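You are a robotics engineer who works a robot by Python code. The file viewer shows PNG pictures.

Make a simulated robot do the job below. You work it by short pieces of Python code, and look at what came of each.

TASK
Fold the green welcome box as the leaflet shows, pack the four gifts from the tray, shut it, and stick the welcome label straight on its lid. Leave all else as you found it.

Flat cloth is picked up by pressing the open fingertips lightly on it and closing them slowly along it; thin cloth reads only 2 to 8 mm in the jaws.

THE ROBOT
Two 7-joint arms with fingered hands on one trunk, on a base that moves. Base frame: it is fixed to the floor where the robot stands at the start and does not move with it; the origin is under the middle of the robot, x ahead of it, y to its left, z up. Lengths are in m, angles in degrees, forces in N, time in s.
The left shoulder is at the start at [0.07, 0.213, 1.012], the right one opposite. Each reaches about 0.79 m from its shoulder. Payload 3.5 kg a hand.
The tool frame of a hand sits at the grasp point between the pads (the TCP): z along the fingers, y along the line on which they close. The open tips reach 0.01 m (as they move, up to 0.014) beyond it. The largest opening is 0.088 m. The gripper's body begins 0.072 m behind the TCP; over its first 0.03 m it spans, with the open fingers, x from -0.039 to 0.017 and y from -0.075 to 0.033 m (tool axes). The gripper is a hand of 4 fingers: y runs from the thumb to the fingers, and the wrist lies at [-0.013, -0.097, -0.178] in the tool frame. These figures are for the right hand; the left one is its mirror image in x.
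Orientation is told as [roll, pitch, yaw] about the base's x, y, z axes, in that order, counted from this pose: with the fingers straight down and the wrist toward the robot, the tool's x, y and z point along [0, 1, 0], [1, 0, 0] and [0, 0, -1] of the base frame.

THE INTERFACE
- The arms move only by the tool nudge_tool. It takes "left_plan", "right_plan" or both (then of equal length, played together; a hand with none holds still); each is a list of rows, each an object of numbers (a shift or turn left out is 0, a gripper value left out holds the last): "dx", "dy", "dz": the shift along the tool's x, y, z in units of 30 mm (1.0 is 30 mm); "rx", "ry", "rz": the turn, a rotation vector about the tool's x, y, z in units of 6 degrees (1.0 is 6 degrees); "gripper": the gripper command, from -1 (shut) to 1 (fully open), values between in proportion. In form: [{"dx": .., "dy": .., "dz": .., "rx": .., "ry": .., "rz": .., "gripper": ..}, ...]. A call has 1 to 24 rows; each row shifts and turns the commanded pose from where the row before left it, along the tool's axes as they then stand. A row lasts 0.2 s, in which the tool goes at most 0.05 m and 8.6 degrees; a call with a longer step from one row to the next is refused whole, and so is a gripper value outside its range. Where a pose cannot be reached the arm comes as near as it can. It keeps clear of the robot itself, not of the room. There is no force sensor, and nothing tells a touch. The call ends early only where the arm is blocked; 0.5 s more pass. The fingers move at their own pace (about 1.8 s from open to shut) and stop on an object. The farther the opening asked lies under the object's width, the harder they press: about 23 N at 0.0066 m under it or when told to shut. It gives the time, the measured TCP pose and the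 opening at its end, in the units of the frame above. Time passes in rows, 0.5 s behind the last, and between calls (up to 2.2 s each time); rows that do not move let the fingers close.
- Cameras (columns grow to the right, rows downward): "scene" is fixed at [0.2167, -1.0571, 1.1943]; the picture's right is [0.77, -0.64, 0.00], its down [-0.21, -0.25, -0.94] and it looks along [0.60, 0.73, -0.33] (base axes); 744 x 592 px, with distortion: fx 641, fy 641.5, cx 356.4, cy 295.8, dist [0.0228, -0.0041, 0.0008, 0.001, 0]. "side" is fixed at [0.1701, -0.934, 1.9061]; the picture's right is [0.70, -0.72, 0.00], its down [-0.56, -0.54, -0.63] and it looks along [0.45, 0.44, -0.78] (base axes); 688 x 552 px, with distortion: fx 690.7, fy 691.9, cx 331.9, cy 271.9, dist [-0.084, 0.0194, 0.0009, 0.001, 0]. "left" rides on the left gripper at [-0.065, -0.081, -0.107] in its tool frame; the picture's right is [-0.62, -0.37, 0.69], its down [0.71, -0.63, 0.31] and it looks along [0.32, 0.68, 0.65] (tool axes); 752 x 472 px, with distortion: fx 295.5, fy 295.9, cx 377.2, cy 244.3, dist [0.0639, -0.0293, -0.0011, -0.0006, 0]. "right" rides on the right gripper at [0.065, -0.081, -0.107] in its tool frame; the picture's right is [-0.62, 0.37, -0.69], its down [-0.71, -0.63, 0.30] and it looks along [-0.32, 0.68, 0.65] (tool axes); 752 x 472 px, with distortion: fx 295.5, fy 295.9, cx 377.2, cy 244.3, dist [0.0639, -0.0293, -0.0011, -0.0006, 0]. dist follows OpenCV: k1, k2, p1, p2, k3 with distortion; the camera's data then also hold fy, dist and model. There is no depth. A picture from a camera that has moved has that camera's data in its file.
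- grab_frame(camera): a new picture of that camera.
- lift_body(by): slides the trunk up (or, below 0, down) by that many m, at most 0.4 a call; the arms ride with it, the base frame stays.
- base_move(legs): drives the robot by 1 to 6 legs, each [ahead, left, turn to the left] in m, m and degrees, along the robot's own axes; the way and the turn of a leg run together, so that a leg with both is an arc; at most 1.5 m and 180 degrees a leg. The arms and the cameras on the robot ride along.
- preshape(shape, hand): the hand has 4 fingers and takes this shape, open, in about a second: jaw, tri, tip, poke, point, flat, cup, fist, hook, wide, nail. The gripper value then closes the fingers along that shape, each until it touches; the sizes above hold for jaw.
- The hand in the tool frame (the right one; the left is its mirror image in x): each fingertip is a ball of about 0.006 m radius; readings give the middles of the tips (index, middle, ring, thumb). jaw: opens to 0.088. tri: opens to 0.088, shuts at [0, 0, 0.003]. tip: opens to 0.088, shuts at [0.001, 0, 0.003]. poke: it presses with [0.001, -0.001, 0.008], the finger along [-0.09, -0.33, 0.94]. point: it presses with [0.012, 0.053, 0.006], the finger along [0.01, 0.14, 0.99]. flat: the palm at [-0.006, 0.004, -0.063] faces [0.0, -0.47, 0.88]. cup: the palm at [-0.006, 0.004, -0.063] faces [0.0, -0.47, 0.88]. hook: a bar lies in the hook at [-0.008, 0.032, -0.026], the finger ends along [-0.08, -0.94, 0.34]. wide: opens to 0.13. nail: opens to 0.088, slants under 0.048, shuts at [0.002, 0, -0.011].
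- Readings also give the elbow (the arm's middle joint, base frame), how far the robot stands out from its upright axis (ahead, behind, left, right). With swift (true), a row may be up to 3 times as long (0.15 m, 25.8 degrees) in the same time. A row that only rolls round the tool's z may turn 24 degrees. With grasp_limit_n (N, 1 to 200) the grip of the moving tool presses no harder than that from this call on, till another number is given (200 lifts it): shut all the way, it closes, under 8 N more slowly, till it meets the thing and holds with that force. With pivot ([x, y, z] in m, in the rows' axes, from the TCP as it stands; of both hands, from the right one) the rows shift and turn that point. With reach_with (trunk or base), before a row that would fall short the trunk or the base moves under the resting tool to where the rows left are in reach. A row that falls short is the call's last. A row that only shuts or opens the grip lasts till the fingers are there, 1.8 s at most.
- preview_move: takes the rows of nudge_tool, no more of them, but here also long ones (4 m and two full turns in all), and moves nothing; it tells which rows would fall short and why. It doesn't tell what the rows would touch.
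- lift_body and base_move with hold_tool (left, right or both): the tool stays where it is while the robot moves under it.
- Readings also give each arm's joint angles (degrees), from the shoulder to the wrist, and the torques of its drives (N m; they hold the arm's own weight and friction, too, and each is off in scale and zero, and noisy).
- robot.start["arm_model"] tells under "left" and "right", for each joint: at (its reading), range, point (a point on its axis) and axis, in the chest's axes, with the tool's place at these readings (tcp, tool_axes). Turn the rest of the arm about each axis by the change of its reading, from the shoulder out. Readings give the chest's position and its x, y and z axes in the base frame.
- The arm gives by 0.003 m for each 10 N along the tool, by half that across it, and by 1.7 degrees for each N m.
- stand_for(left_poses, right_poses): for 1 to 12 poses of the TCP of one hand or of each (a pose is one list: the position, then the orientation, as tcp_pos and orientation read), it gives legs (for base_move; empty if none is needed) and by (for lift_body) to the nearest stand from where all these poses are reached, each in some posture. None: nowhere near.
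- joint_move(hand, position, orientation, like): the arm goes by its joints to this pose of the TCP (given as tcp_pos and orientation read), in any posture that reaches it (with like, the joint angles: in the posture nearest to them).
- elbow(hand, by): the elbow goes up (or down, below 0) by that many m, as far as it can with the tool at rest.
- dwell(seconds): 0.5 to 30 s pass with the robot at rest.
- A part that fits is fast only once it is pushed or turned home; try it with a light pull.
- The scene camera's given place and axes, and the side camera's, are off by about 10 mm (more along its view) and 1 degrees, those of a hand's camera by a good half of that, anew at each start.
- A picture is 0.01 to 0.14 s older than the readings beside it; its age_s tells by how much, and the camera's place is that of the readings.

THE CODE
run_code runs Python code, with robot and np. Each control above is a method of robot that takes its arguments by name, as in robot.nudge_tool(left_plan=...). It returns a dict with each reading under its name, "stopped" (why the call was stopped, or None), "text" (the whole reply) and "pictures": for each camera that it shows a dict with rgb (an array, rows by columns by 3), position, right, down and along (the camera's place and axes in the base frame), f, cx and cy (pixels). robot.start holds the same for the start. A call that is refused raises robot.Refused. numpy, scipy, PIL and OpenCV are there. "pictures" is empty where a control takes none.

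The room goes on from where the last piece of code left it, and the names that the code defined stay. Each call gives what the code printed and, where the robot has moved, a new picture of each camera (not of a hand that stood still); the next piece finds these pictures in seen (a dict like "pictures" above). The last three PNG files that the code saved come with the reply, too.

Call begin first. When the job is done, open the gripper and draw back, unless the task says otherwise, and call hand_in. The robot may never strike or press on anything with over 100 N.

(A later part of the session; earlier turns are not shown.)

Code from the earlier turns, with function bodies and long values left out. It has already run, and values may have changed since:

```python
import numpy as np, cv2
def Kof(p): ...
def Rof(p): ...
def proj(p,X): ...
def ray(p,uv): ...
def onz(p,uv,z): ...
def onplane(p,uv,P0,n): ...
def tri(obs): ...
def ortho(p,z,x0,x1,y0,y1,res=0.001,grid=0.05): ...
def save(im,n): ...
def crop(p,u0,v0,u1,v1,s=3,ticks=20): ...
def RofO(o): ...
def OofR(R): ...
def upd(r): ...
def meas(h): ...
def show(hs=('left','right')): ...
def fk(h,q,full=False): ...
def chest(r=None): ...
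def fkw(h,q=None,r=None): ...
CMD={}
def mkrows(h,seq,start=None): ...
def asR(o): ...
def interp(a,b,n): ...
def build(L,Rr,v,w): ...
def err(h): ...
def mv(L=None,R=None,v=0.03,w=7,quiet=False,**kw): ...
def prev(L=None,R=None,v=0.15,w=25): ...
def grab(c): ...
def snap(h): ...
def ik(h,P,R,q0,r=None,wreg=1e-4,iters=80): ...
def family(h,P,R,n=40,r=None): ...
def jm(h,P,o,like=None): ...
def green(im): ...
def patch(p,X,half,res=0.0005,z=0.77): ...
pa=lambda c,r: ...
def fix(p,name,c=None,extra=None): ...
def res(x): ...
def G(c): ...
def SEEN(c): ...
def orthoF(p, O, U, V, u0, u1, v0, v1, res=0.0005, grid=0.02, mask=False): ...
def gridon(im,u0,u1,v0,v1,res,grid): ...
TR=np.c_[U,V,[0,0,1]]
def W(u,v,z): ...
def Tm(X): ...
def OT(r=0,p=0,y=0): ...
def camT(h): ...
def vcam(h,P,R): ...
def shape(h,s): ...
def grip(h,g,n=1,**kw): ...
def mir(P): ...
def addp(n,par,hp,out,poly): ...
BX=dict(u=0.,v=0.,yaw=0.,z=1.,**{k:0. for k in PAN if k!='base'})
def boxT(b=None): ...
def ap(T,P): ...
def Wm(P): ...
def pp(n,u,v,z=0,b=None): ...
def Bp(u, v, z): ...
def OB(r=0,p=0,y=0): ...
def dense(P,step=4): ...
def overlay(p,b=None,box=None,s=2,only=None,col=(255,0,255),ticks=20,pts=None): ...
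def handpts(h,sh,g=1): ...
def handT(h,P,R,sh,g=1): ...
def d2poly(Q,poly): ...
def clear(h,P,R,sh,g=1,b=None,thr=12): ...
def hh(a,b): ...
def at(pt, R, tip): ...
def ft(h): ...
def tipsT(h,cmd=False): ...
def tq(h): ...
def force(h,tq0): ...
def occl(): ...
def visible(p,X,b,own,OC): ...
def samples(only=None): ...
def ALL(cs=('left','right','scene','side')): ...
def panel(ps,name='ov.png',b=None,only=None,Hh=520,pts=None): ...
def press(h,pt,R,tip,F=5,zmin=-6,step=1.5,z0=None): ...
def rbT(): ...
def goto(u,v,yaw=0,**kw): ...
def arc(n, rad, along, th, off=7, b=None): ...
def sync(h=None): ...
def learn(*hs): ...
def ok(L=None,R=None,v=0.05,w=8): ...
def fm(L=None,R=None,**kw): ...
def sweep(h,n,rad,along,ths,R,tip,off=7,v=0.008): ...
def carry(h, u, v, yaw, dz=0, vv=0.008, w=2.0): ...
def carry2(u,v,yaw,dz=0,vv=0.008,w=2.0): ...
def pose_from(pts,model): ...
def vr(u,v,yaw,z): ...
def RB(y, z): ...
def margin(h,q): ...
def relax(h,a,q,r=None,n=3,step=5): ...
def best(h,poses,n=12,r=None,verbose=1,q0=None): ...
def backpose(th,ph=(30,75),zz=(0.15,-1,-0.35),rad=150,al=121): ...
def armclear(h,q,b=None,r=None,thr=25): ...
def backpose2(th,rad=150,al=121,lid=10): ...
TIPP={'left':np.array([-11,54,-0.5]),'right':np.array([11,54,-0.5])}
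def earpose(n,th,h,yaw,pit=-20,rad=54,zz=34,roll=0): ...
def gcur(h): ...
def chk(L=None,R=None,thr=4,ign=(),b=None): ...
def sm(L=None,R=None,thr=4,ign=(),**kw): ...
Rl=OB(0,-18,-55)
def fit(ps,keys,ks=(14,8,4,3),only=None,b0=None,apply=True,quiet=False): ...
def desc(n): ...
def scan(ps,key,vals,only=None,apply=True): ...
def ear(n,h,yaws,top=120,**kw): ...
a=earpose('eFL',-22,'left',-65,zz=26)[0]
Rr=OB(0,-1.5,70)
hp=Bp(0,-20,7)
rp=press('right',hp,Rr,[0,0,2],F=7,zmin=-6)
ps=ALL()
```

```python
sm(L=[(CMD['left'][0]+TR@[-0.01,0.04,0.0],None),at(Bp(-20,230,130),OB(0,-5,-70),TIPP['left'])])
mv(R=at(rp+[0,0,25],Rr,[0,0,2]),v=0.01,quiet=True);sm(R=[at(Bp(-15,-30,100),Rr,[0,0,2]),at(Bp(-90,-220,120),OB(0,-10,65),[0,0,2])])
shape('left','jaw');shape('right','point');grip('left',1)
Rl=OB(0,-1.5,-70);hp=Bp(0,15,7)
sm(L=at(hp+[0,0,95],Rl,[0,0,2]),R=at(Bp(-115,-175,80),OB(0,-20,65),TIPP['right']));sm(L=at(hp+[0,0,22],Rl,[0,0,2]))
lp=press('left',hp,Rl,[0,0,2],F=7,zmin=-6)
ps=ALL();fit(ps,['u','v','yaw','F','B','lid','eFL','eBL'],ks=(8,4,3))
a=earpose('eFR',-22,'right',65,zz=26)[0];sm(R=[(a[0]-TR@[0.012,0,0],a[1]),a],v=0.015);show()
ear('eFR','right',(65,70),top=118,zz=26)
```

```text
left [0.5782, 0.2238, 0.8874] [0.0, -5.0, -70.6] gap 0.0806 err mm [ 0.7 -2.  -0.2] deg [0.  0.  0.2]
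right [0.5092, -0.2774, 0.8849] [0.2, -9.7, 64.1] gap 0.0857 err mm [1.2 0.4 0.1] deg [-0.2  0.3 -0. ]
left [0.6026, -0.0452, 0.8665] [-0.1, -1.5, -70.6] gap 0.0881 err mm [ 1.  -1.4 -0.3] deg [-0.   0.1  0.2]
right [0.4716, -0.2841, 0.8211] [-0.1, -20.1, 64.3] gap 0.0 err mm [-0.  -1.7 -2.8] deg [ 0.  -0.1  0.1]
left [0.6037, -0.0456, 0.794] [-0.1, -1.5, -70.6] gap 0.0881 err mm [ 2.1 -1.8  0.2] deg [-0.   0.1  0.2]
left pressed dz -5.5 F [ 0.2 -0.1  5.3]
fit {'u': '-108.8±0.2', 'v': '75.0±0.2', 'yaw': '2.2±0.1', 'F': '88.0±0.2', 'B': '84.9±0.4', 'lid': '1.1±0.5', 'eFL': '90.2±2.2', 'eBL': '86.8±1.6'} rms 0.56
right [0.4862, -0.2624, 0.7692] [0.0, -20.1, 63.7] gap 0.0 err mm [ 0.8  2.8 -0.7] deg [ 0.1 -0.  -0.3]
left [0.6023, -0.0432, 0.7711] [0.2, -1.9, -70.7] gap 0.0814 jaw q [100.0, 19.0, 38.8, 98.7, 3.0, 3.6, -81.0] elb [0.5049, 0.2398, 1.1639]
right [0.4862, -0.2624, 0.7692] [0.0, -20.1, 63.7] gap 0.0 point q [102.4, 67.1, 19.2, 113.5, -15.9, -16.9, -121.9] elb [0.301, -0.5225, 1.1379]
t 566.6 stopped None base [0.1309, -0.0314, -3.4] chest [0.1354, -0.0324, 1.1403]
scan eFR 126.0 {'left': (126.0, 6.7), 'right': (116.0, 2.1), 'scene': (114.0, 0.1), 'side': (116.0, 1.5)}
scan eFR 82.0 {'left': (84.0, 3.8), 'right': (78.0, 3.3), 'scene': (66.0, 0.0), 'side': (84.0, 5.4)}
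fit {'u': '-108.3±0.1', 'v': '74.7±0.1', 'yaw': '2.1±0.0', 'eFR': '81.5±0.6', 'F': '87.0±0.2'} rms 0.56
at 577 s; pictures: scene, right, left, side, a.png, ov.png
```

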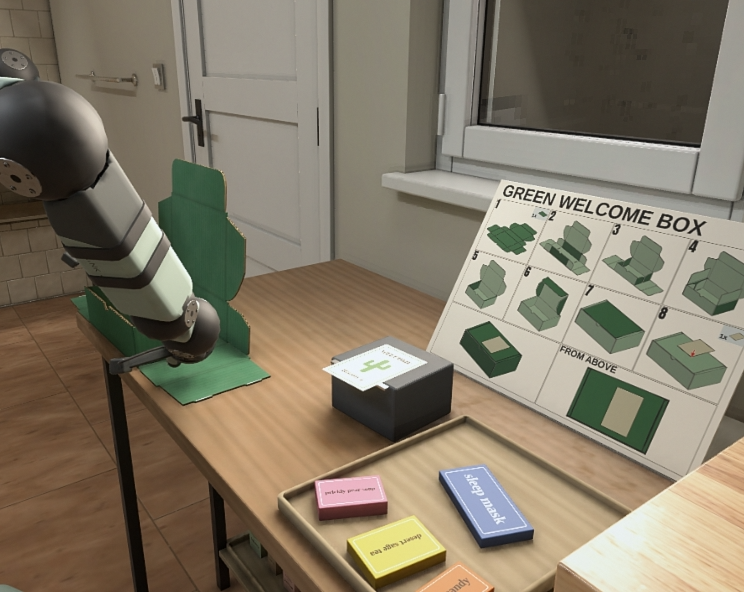

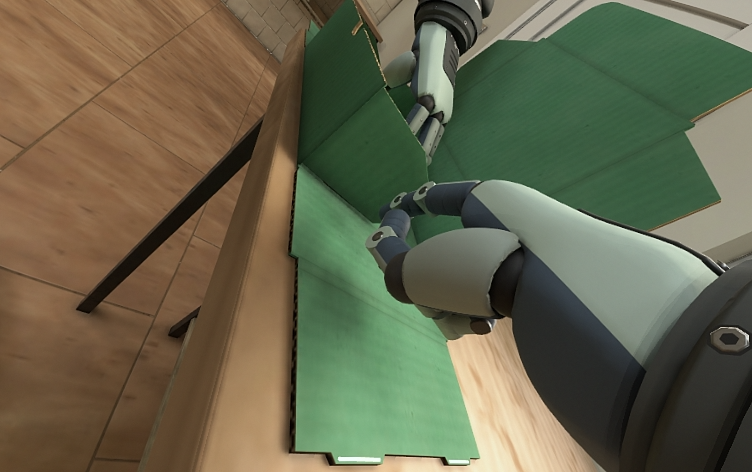

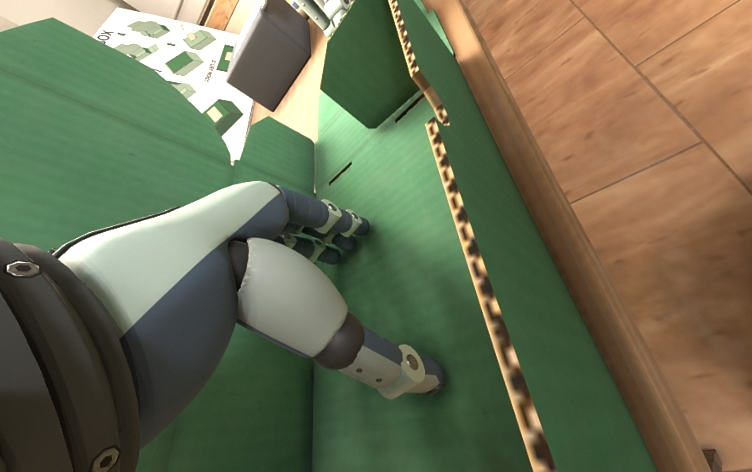

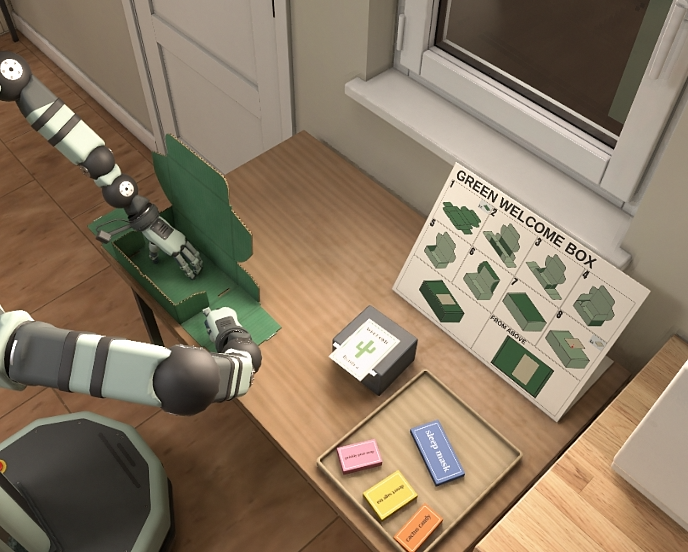

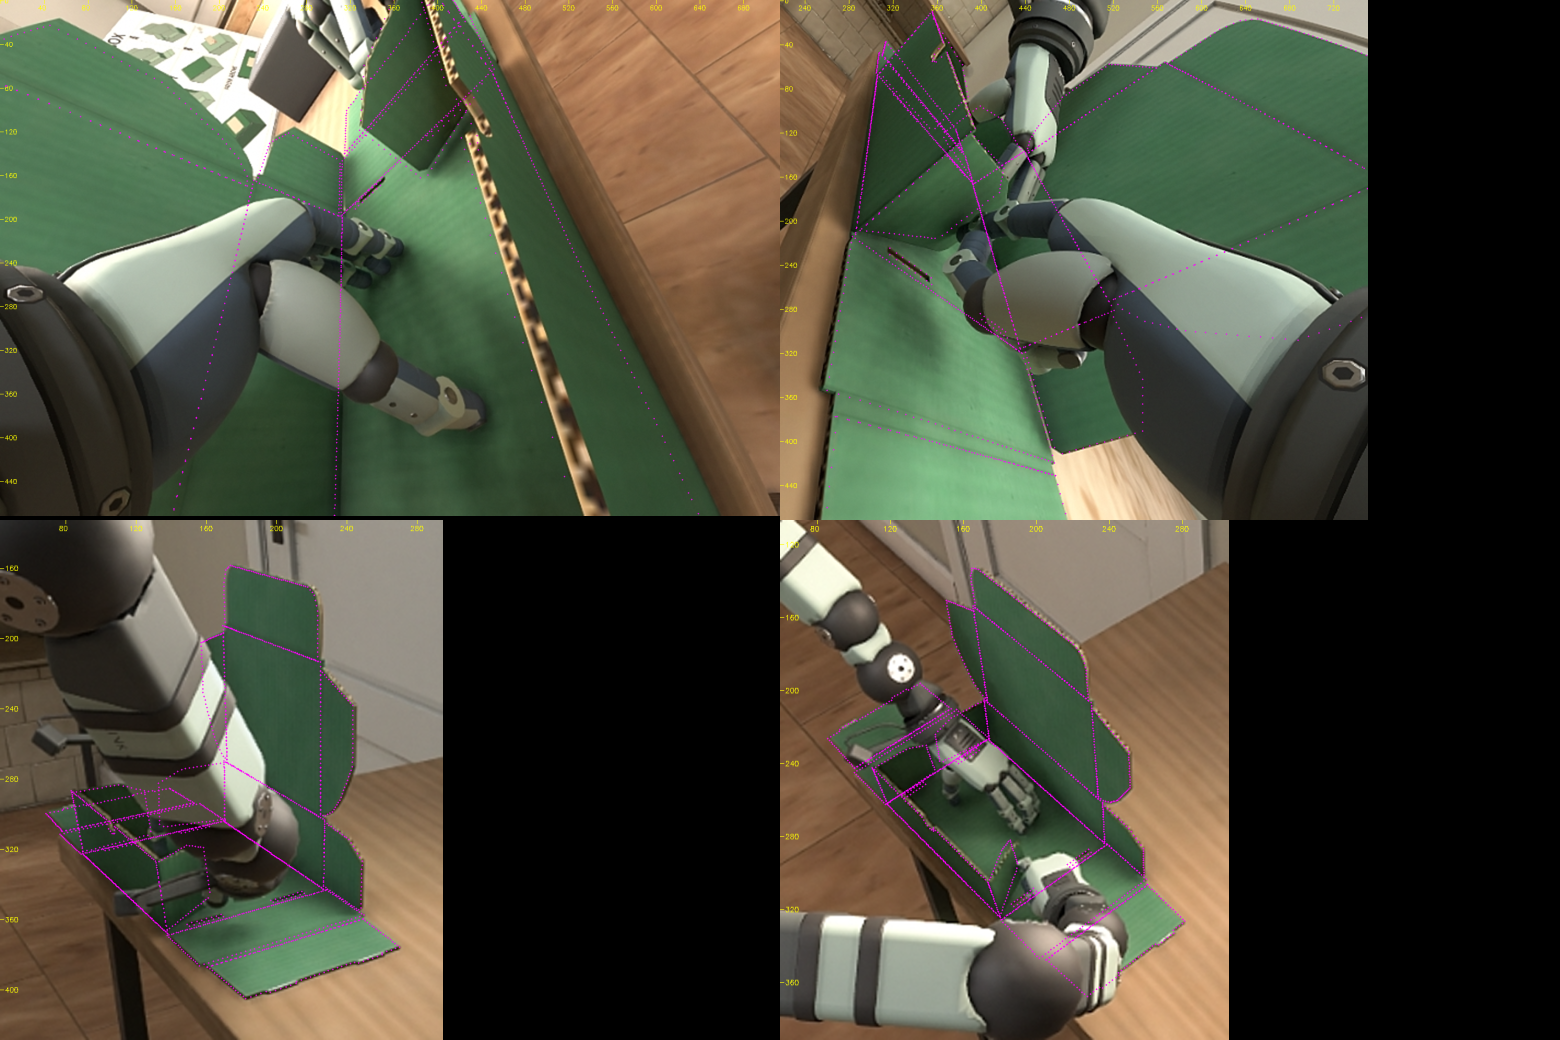

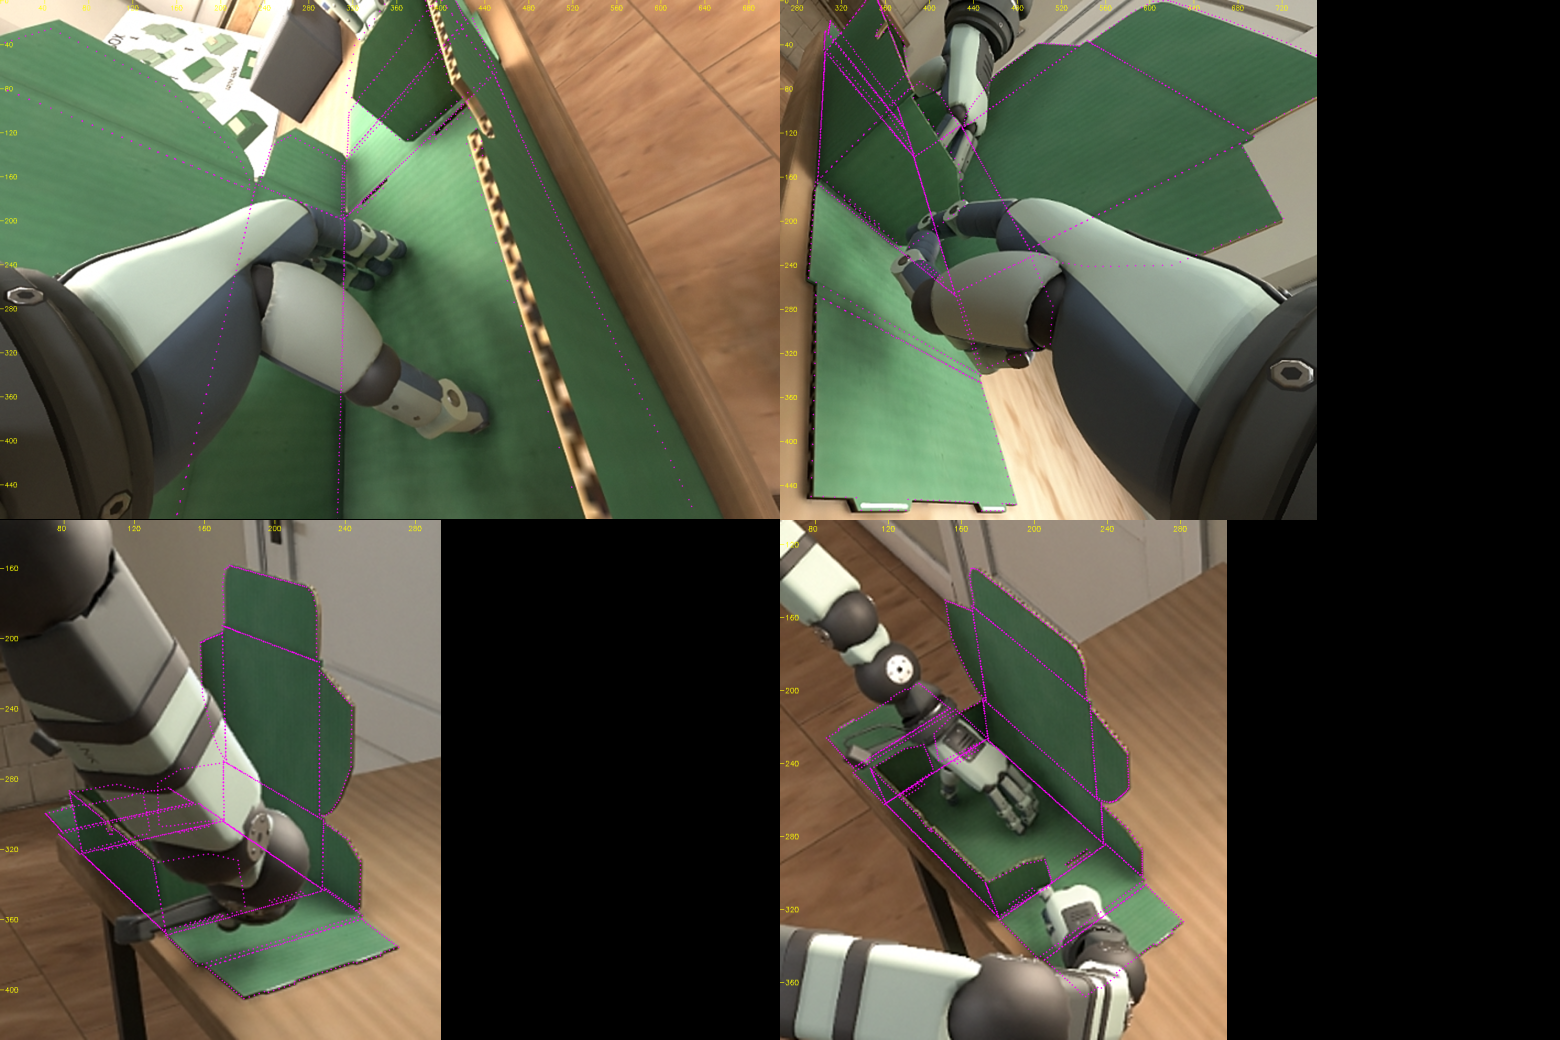

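```python
f=lambda th:earpose('eFR',th,'right',70,zz=26)[0]
mv(R=[f(t) for t in(80,95,110,118,123,110,95,80,62)],v=0.011,quiet=True);BX['eFR']=87
sm(R=[(CMD['right'][0]+TR@[0,-0.04,0.0],None),at(Bp(20,-215,70),OB(0,-15,80),TIPP['right']),at(Bp(95,-212,50),OB(0,-15,85),TIPP['right'])])
ps=ALL();fit(ps,['u','v','yaw','B','lid','eFR'],ks=(8,4,3))
sm(R=earpose('eBR',-18,'right',85,zz=32,pit=-15)[0],v=0.015);show()
ear('eBR','right',(85,78),top=122,zz=32,pit=-15)
```

```text
right [0.7009, -0.3245, 0.7977] [0.0, -15.0, 83.8] gap 0.0 err mm [ 1.6 -0.6 -0.6] deg [ 0.  -0.  -0.1]
fit {'u': '-108.4±0.2', 'v': '75.1±0.2', 'yaw': '2.2±0.1', 'B': '87.8±0.3', 'lid': '-2.7±0.4', 'eFR': '81.4±0.8'} rms 0.65
right [0.7051, -0.2748, 0.7801] [-0.1, -14.9, 83.8] gap 0.0 err mm [ 0.7 -1.5 -0.3] deg [-0.1 -0.1 -0.1]
left [0.6022, -0.044, 0.7705] [0.3, -1.5, -70.7] gap 0.0778 jaw q [100.4, 18.8, 38.8, 98.9, 3.5, 3.9, -80.7] elb [0.5028, 0.2363, 1.1696]
right [0.7051, -0.2748, 0.7801] [-0.1, -14.9, 83.8] gap 0.0 point q [79.2, 28.1, 47.2, 36.0, -12.1, -67.1, -104.0] elb [0.445, -0.382, 1.0682]
t 590.0 stopped None base [0.1309, -0.0314, -3.4] chest [0.1364, -0.031, 1.1387]
scan eBR 120.0 {'left': (120.0, 8.0), 'right': (114.0, 1.7), 'scene': (124.0, 0.6), 'side': (128.0, 1.0)}
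scan eBR 86.0 {'left': (86.0, 6.3), 'right': (92.0, 4.4), 'scene': (92.0, 1.9), 'side': (98.0, 1.4)}
fit {'u': '-108.0±0.1', 'v': '74.4±0.1', 'yaw': '1.9±0.0', 'eBR': '86.2±0.7', 'B': '89.4±0.1'} rms 0.59
at 601 s; pictures: scene, right, side, a.png, ov.png
```

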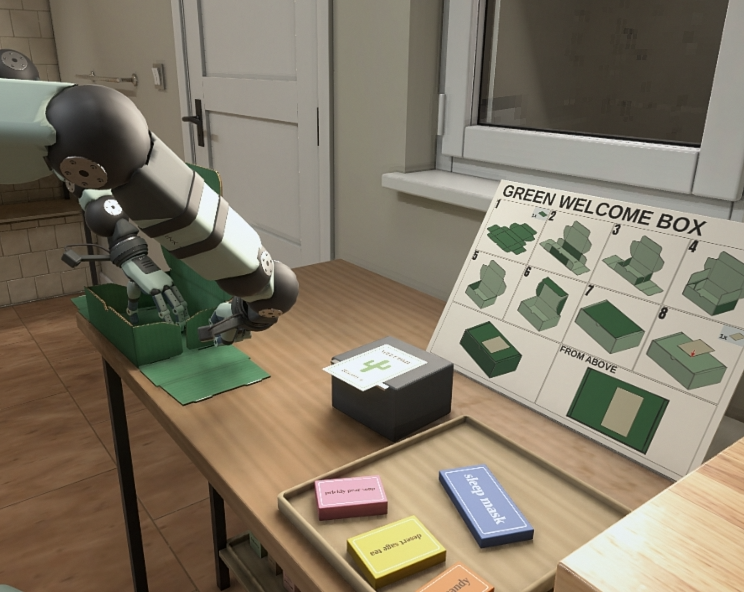

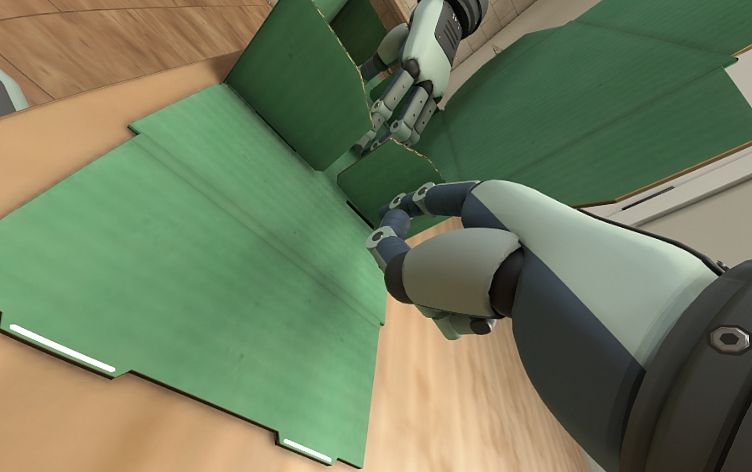

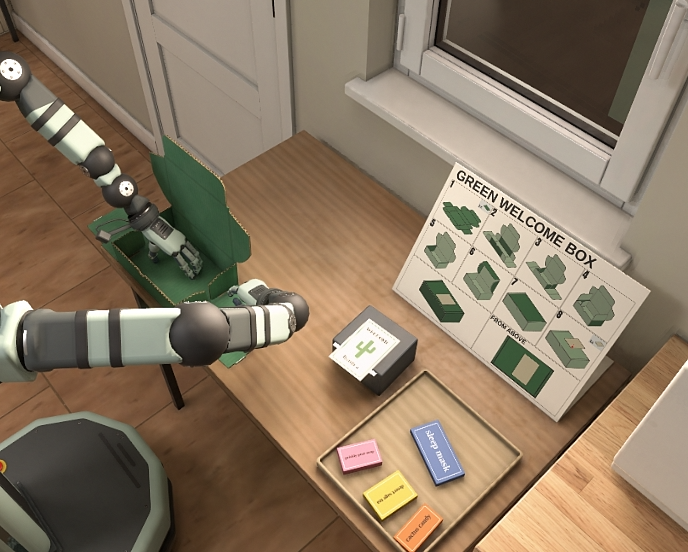

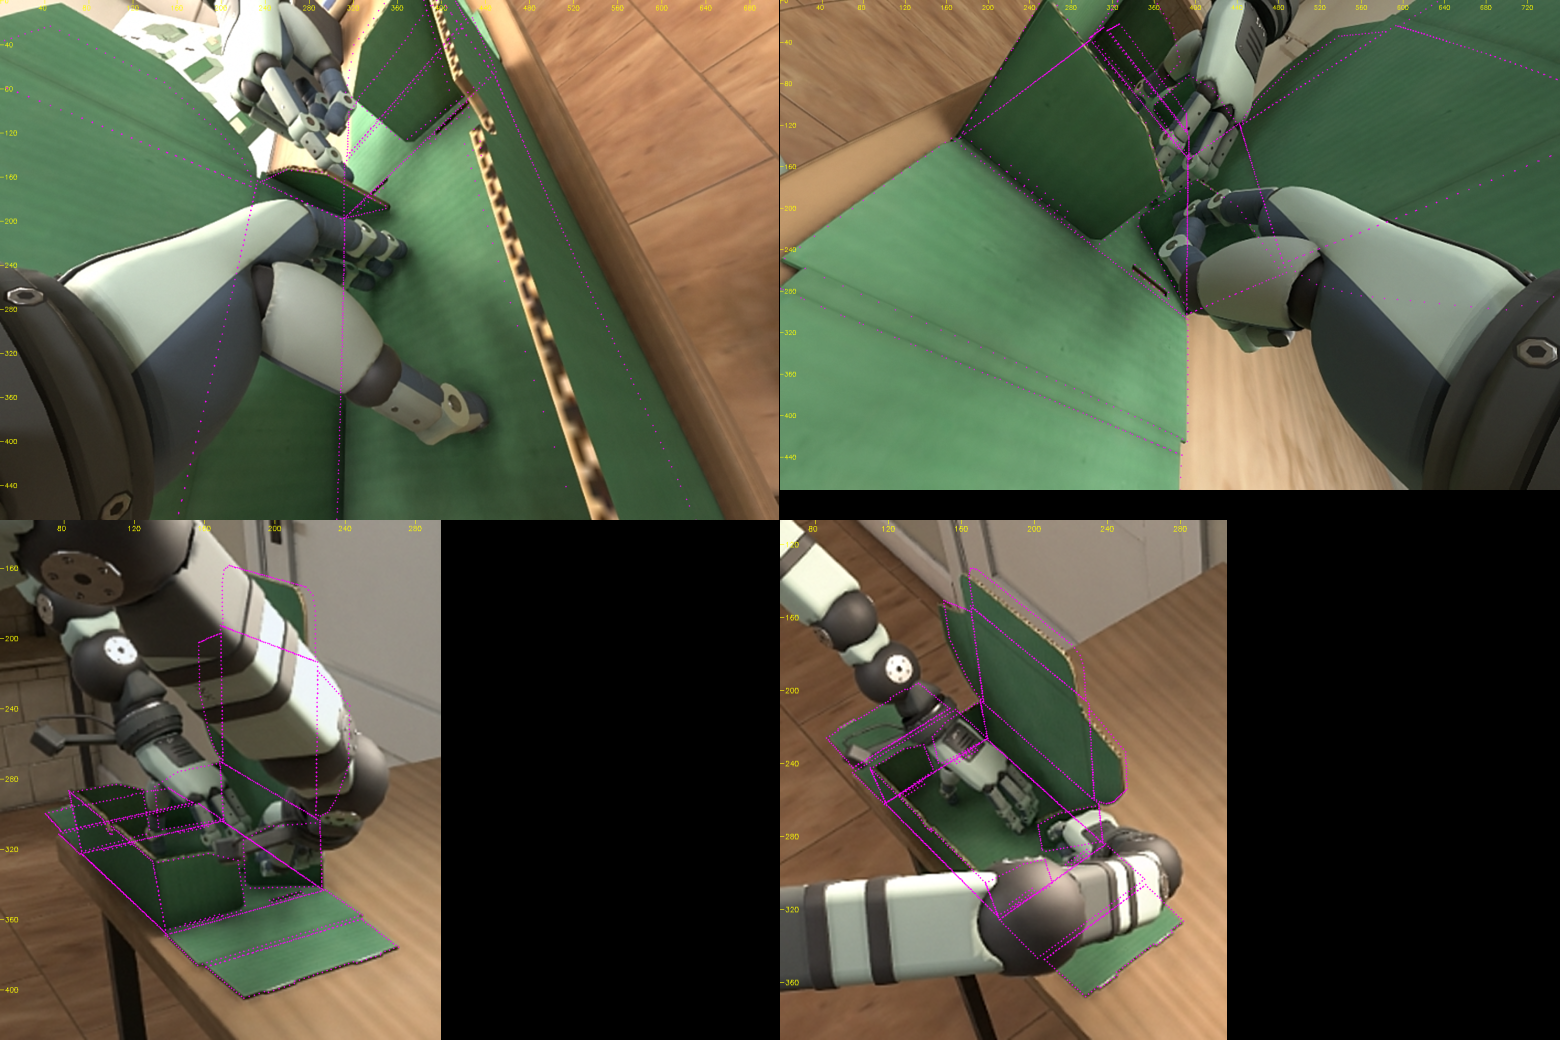

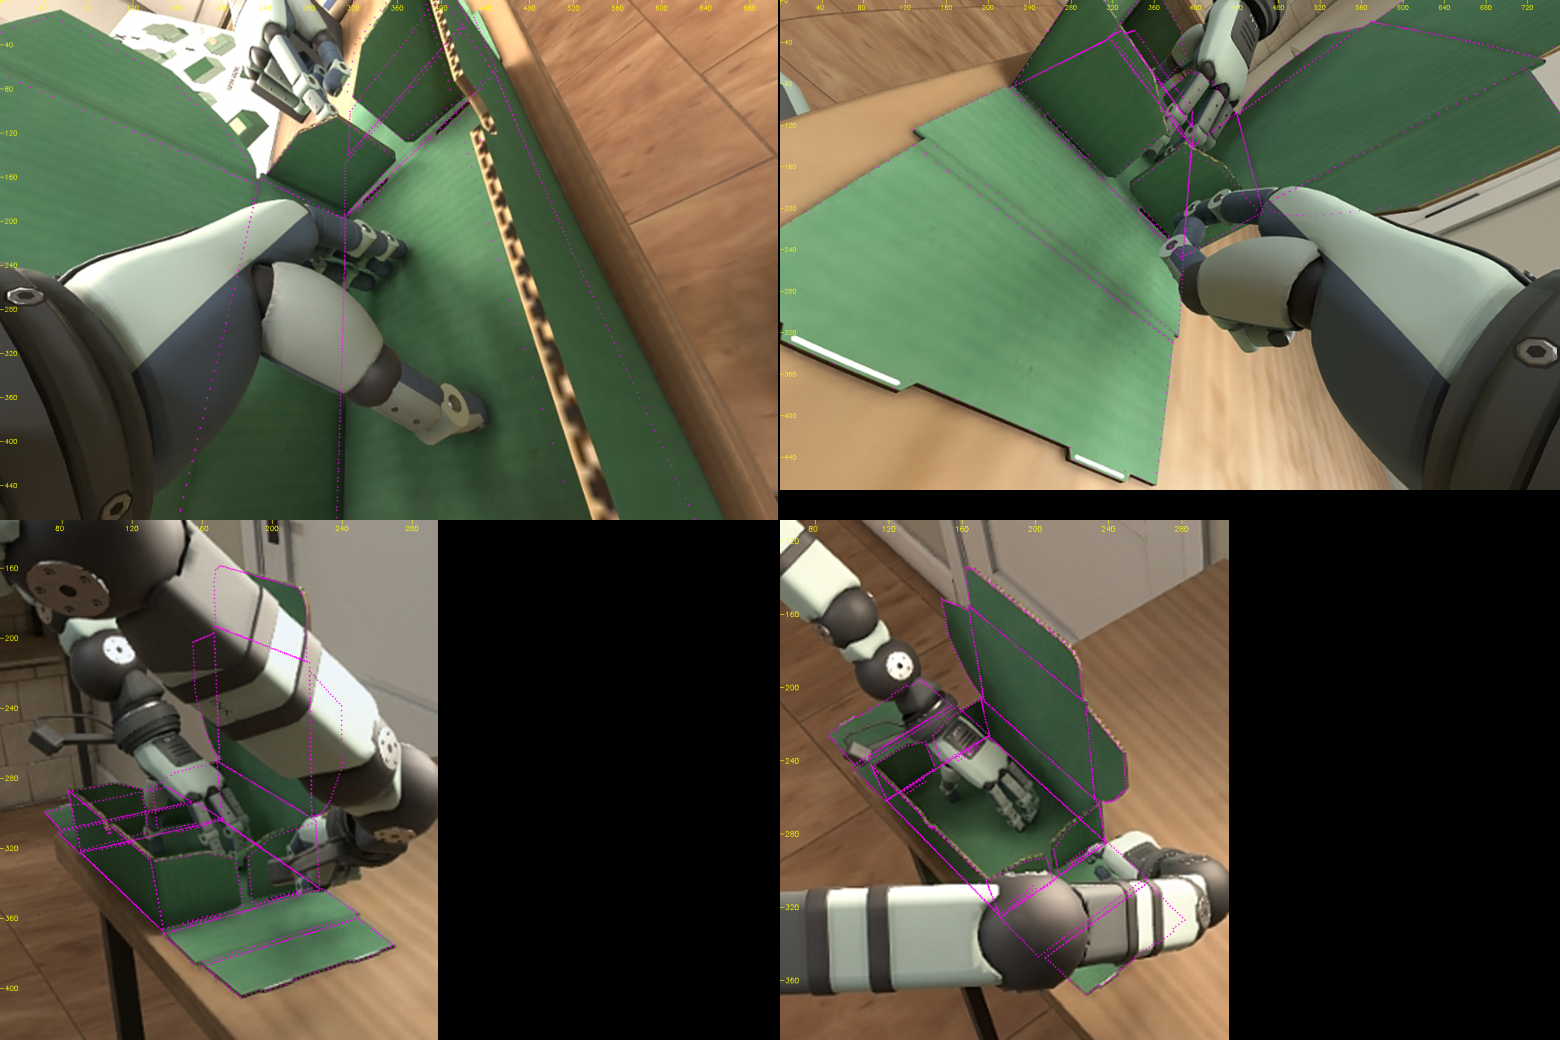

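```python
sm(R=[(CMD['right'][0]+TR@[-0.01,-0.04,0.0],None),at(Bp(-60,-260,130),OB(0,-10,60),TIPP['right'])])
shape('right','flat');grip('right',1)
mv(L=at(lp+[0,0,14],Rl,[0,0,2]),v=0.006,quiet=True)
Rl=OB(0,0,-92);sm(L=at(Bp(-35,0,17),Rl,[0,0,2]),v=0.015)
ps=ALL();fit(ps,['u','v','yaw','F','B','lid'],ks=(8,4,3))
for u_ in(-55,-60,-64,-68): print(u_,clear('left',*at(Bp(u_,0,14),Rl,[0,0,2]),'jaw',1,thr=8))
mv(L=at(Bp(-85,0,14),Rl,[0,0,2]),v=0.006)
BX['u']-=20;ps=ALL();fit(ps,['u','v','yaw','F','B'],ks=(20,14,8,4,3));panel(ps)
```

```text
right [0.5198, -0.3677, 0.884] [0.0, -10.0, 58.8] gap 0.0807 err mm [ 0.7 -0.6  1.1] deg [-0.   0.   0.1]
left [0.5704, -0.0578, 0.7842] [0.4, -0.2, -93.1] gap 0.0823 err mm [ 1.9 -1.1  2.4] deg [-0.2 -0.4  0.2]
fit {'u': '-109.1±0.1', 'v': '76.0±0.2', 'yaw': '2.3±0.1', 'F': '87.9±0.2', 'B': '85.7±0.4', 'lid': '2.1±0.5'} rms 0.59
-55 {'base': (6.0, 'index'), 'F': (4.5, 'index')}
-60 {'base': (6.0, 'index'), 'F': (-0.5, 'index')}
-64 {'base': (6.0, 'index'), 'F': (-4.5, 'index')}
-68 {'base': (6.0, 'middle'), 'F': (-8.5, 'index')}
left [0.5176, -0.0559, 0.7786] [0.1, 0.1, -93.2] gap 0.0823 err mm [ 0.2 -1.5 -0.2] deg [ 0.1 -0.1  0.1]
fit {'u': '-129.1±0.1', 'v': '71.1±0.2', 'yaw': '-0.2±0.0', 'F': '78.5±0.3', 'B': '85.1±0.1'} rms 0.71
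at 613 s; pictures: scene, right, left, side, ov.png
```

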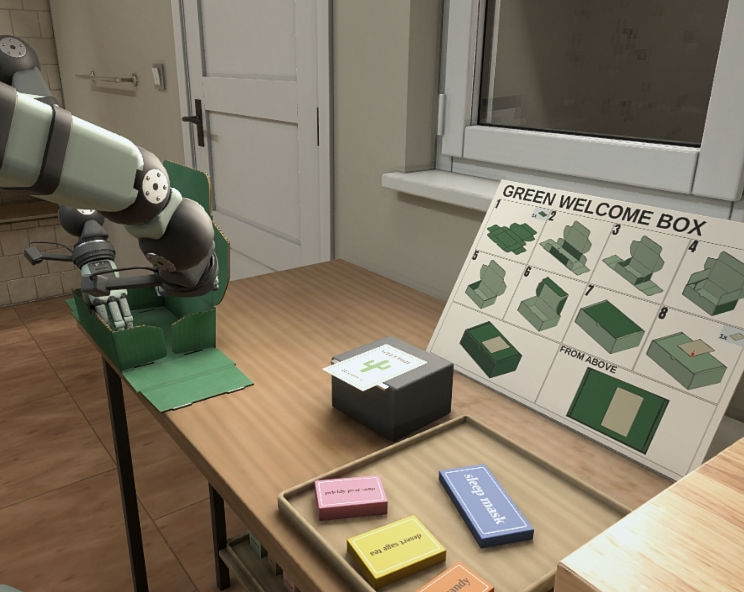

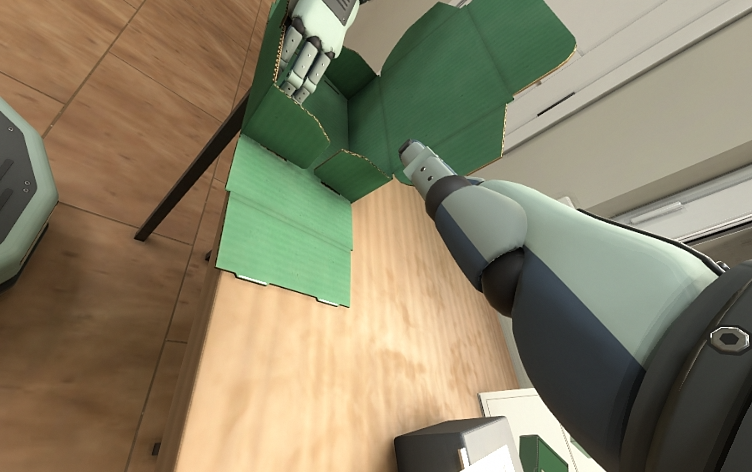

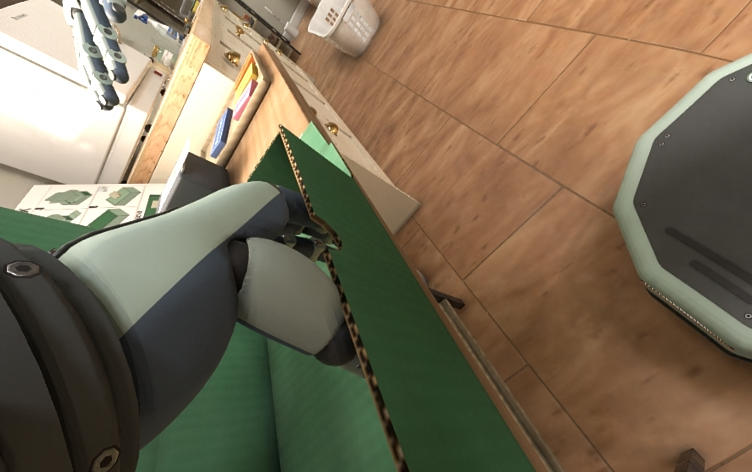

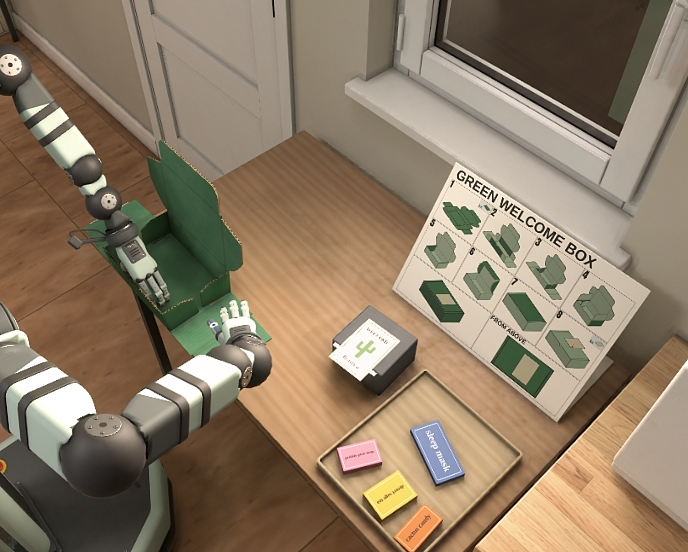

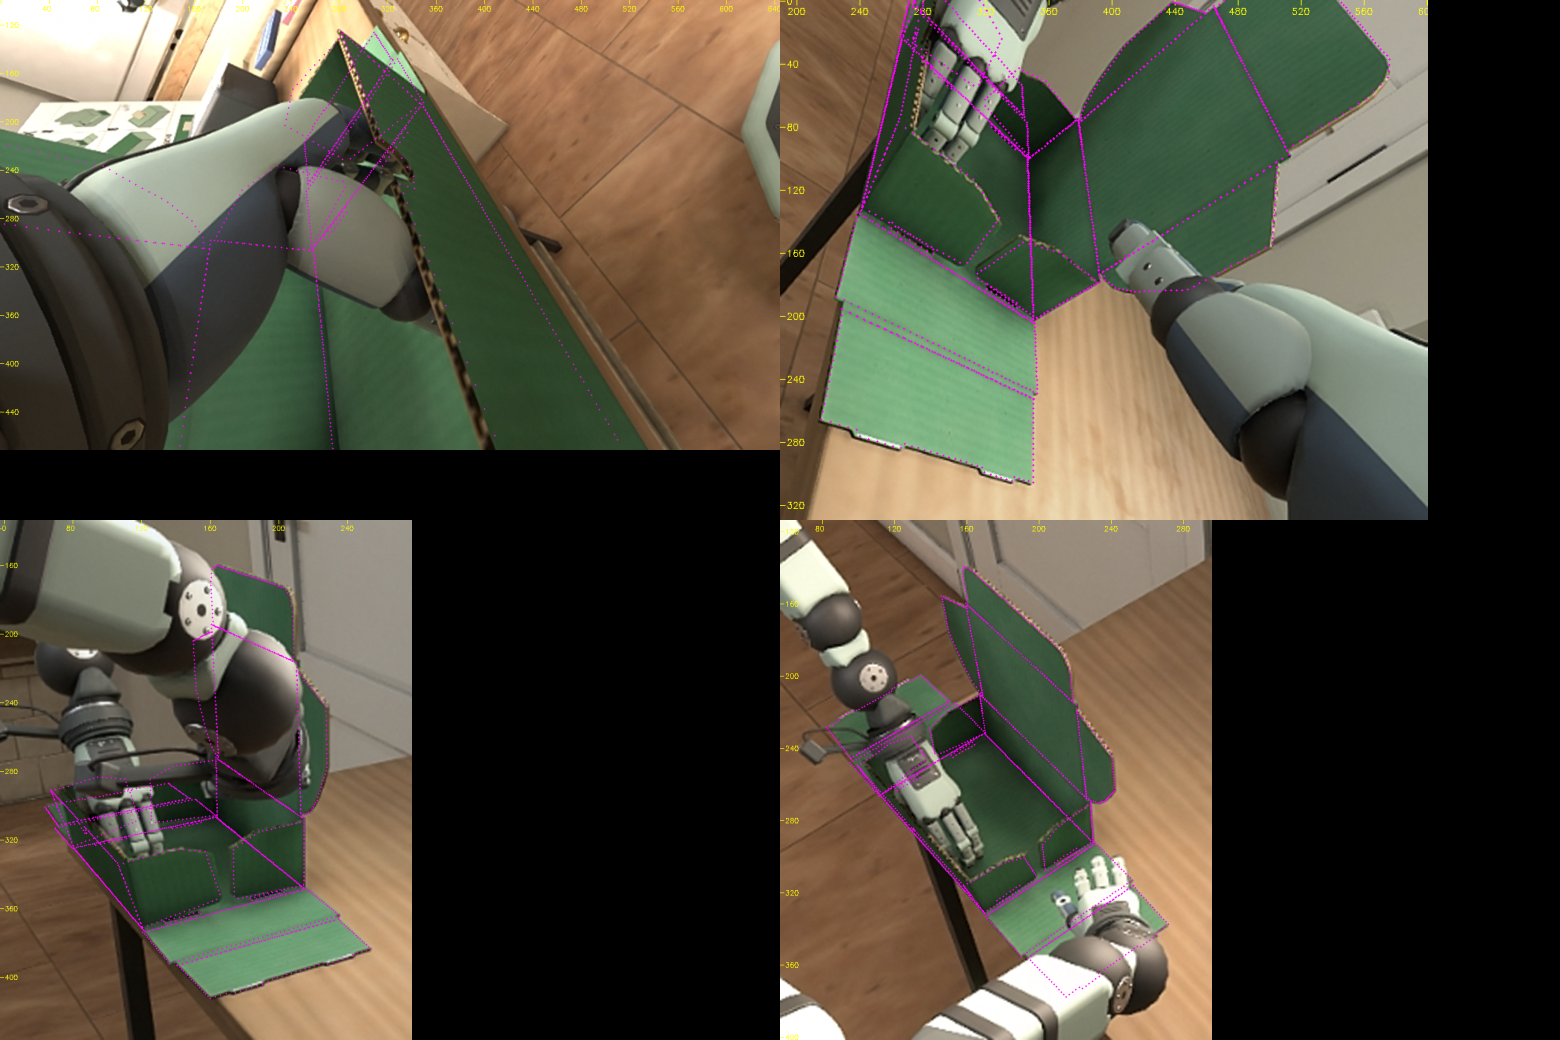

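```python
mv(L=at(Bp(-20,0,18),Rl,[0,0,2]),v=0.012)
ps=ALL();scan(ps,'F',np.arange(74,94,1.));fit(ps,['u','v','yaw','F','B'],ks=(4,3))
Rl=OB(0,0,-25);TH=np.array([0,-50,1.])
sm(L=[at(Bp(-5,0,22),OB(0,0,-60),[0,0,2]),at(Bp(-52,5,15),Rl,TH)],v=0.015)
mv(L=at(Bp(-66,5,12),Rl,TH),v=0.006,quiet=True)
mv(L=at(Bp(-66-20,5,12),Rl,TH),v=0.005,quiet=True)
BX['u']-=18;ps=ALL();fit(ps,['u','v','yaw','F','B'],ks=(20,14,8,4,3));panel(ps)
```

```text
left [0.5609, -0.0582, 0.7824] [0.1, 0.1, -93.2] gap 0.0823 err mm [-1.3  0.2 -0.4] deg [ 0.1 -0.1  0.1]
scan F 82.0 {'left': (81.0, 33.8), 'right': (87.0, 18.5), 'scene': (83.0, 11.4), 'side': (78.0, 13.4)}
fit {'u': '-129.3±0.1', 'v': '71.4±0.2', 'yaw': '-0.2±0.0', 'F': '82.7±0.3', 'B': '85.0±0.1'} rms 0.73
left [0.5745, -0.0752, 0.7795] [0.1, 0.0, -28.3] gap 0.0823 err mm [ 0.2 -0.2  0.7] deg [ 0.1 -0.   0.2]
fit {'u': '-148.3±0.1', 'v': '71.2±0.2', 'yaw': '0.1±0.0', 'F': '83.3±0.2', 'B': '84.8±0.1'} rms 0.67
at 619 s; pictures: scene, left, side, ov.png
```

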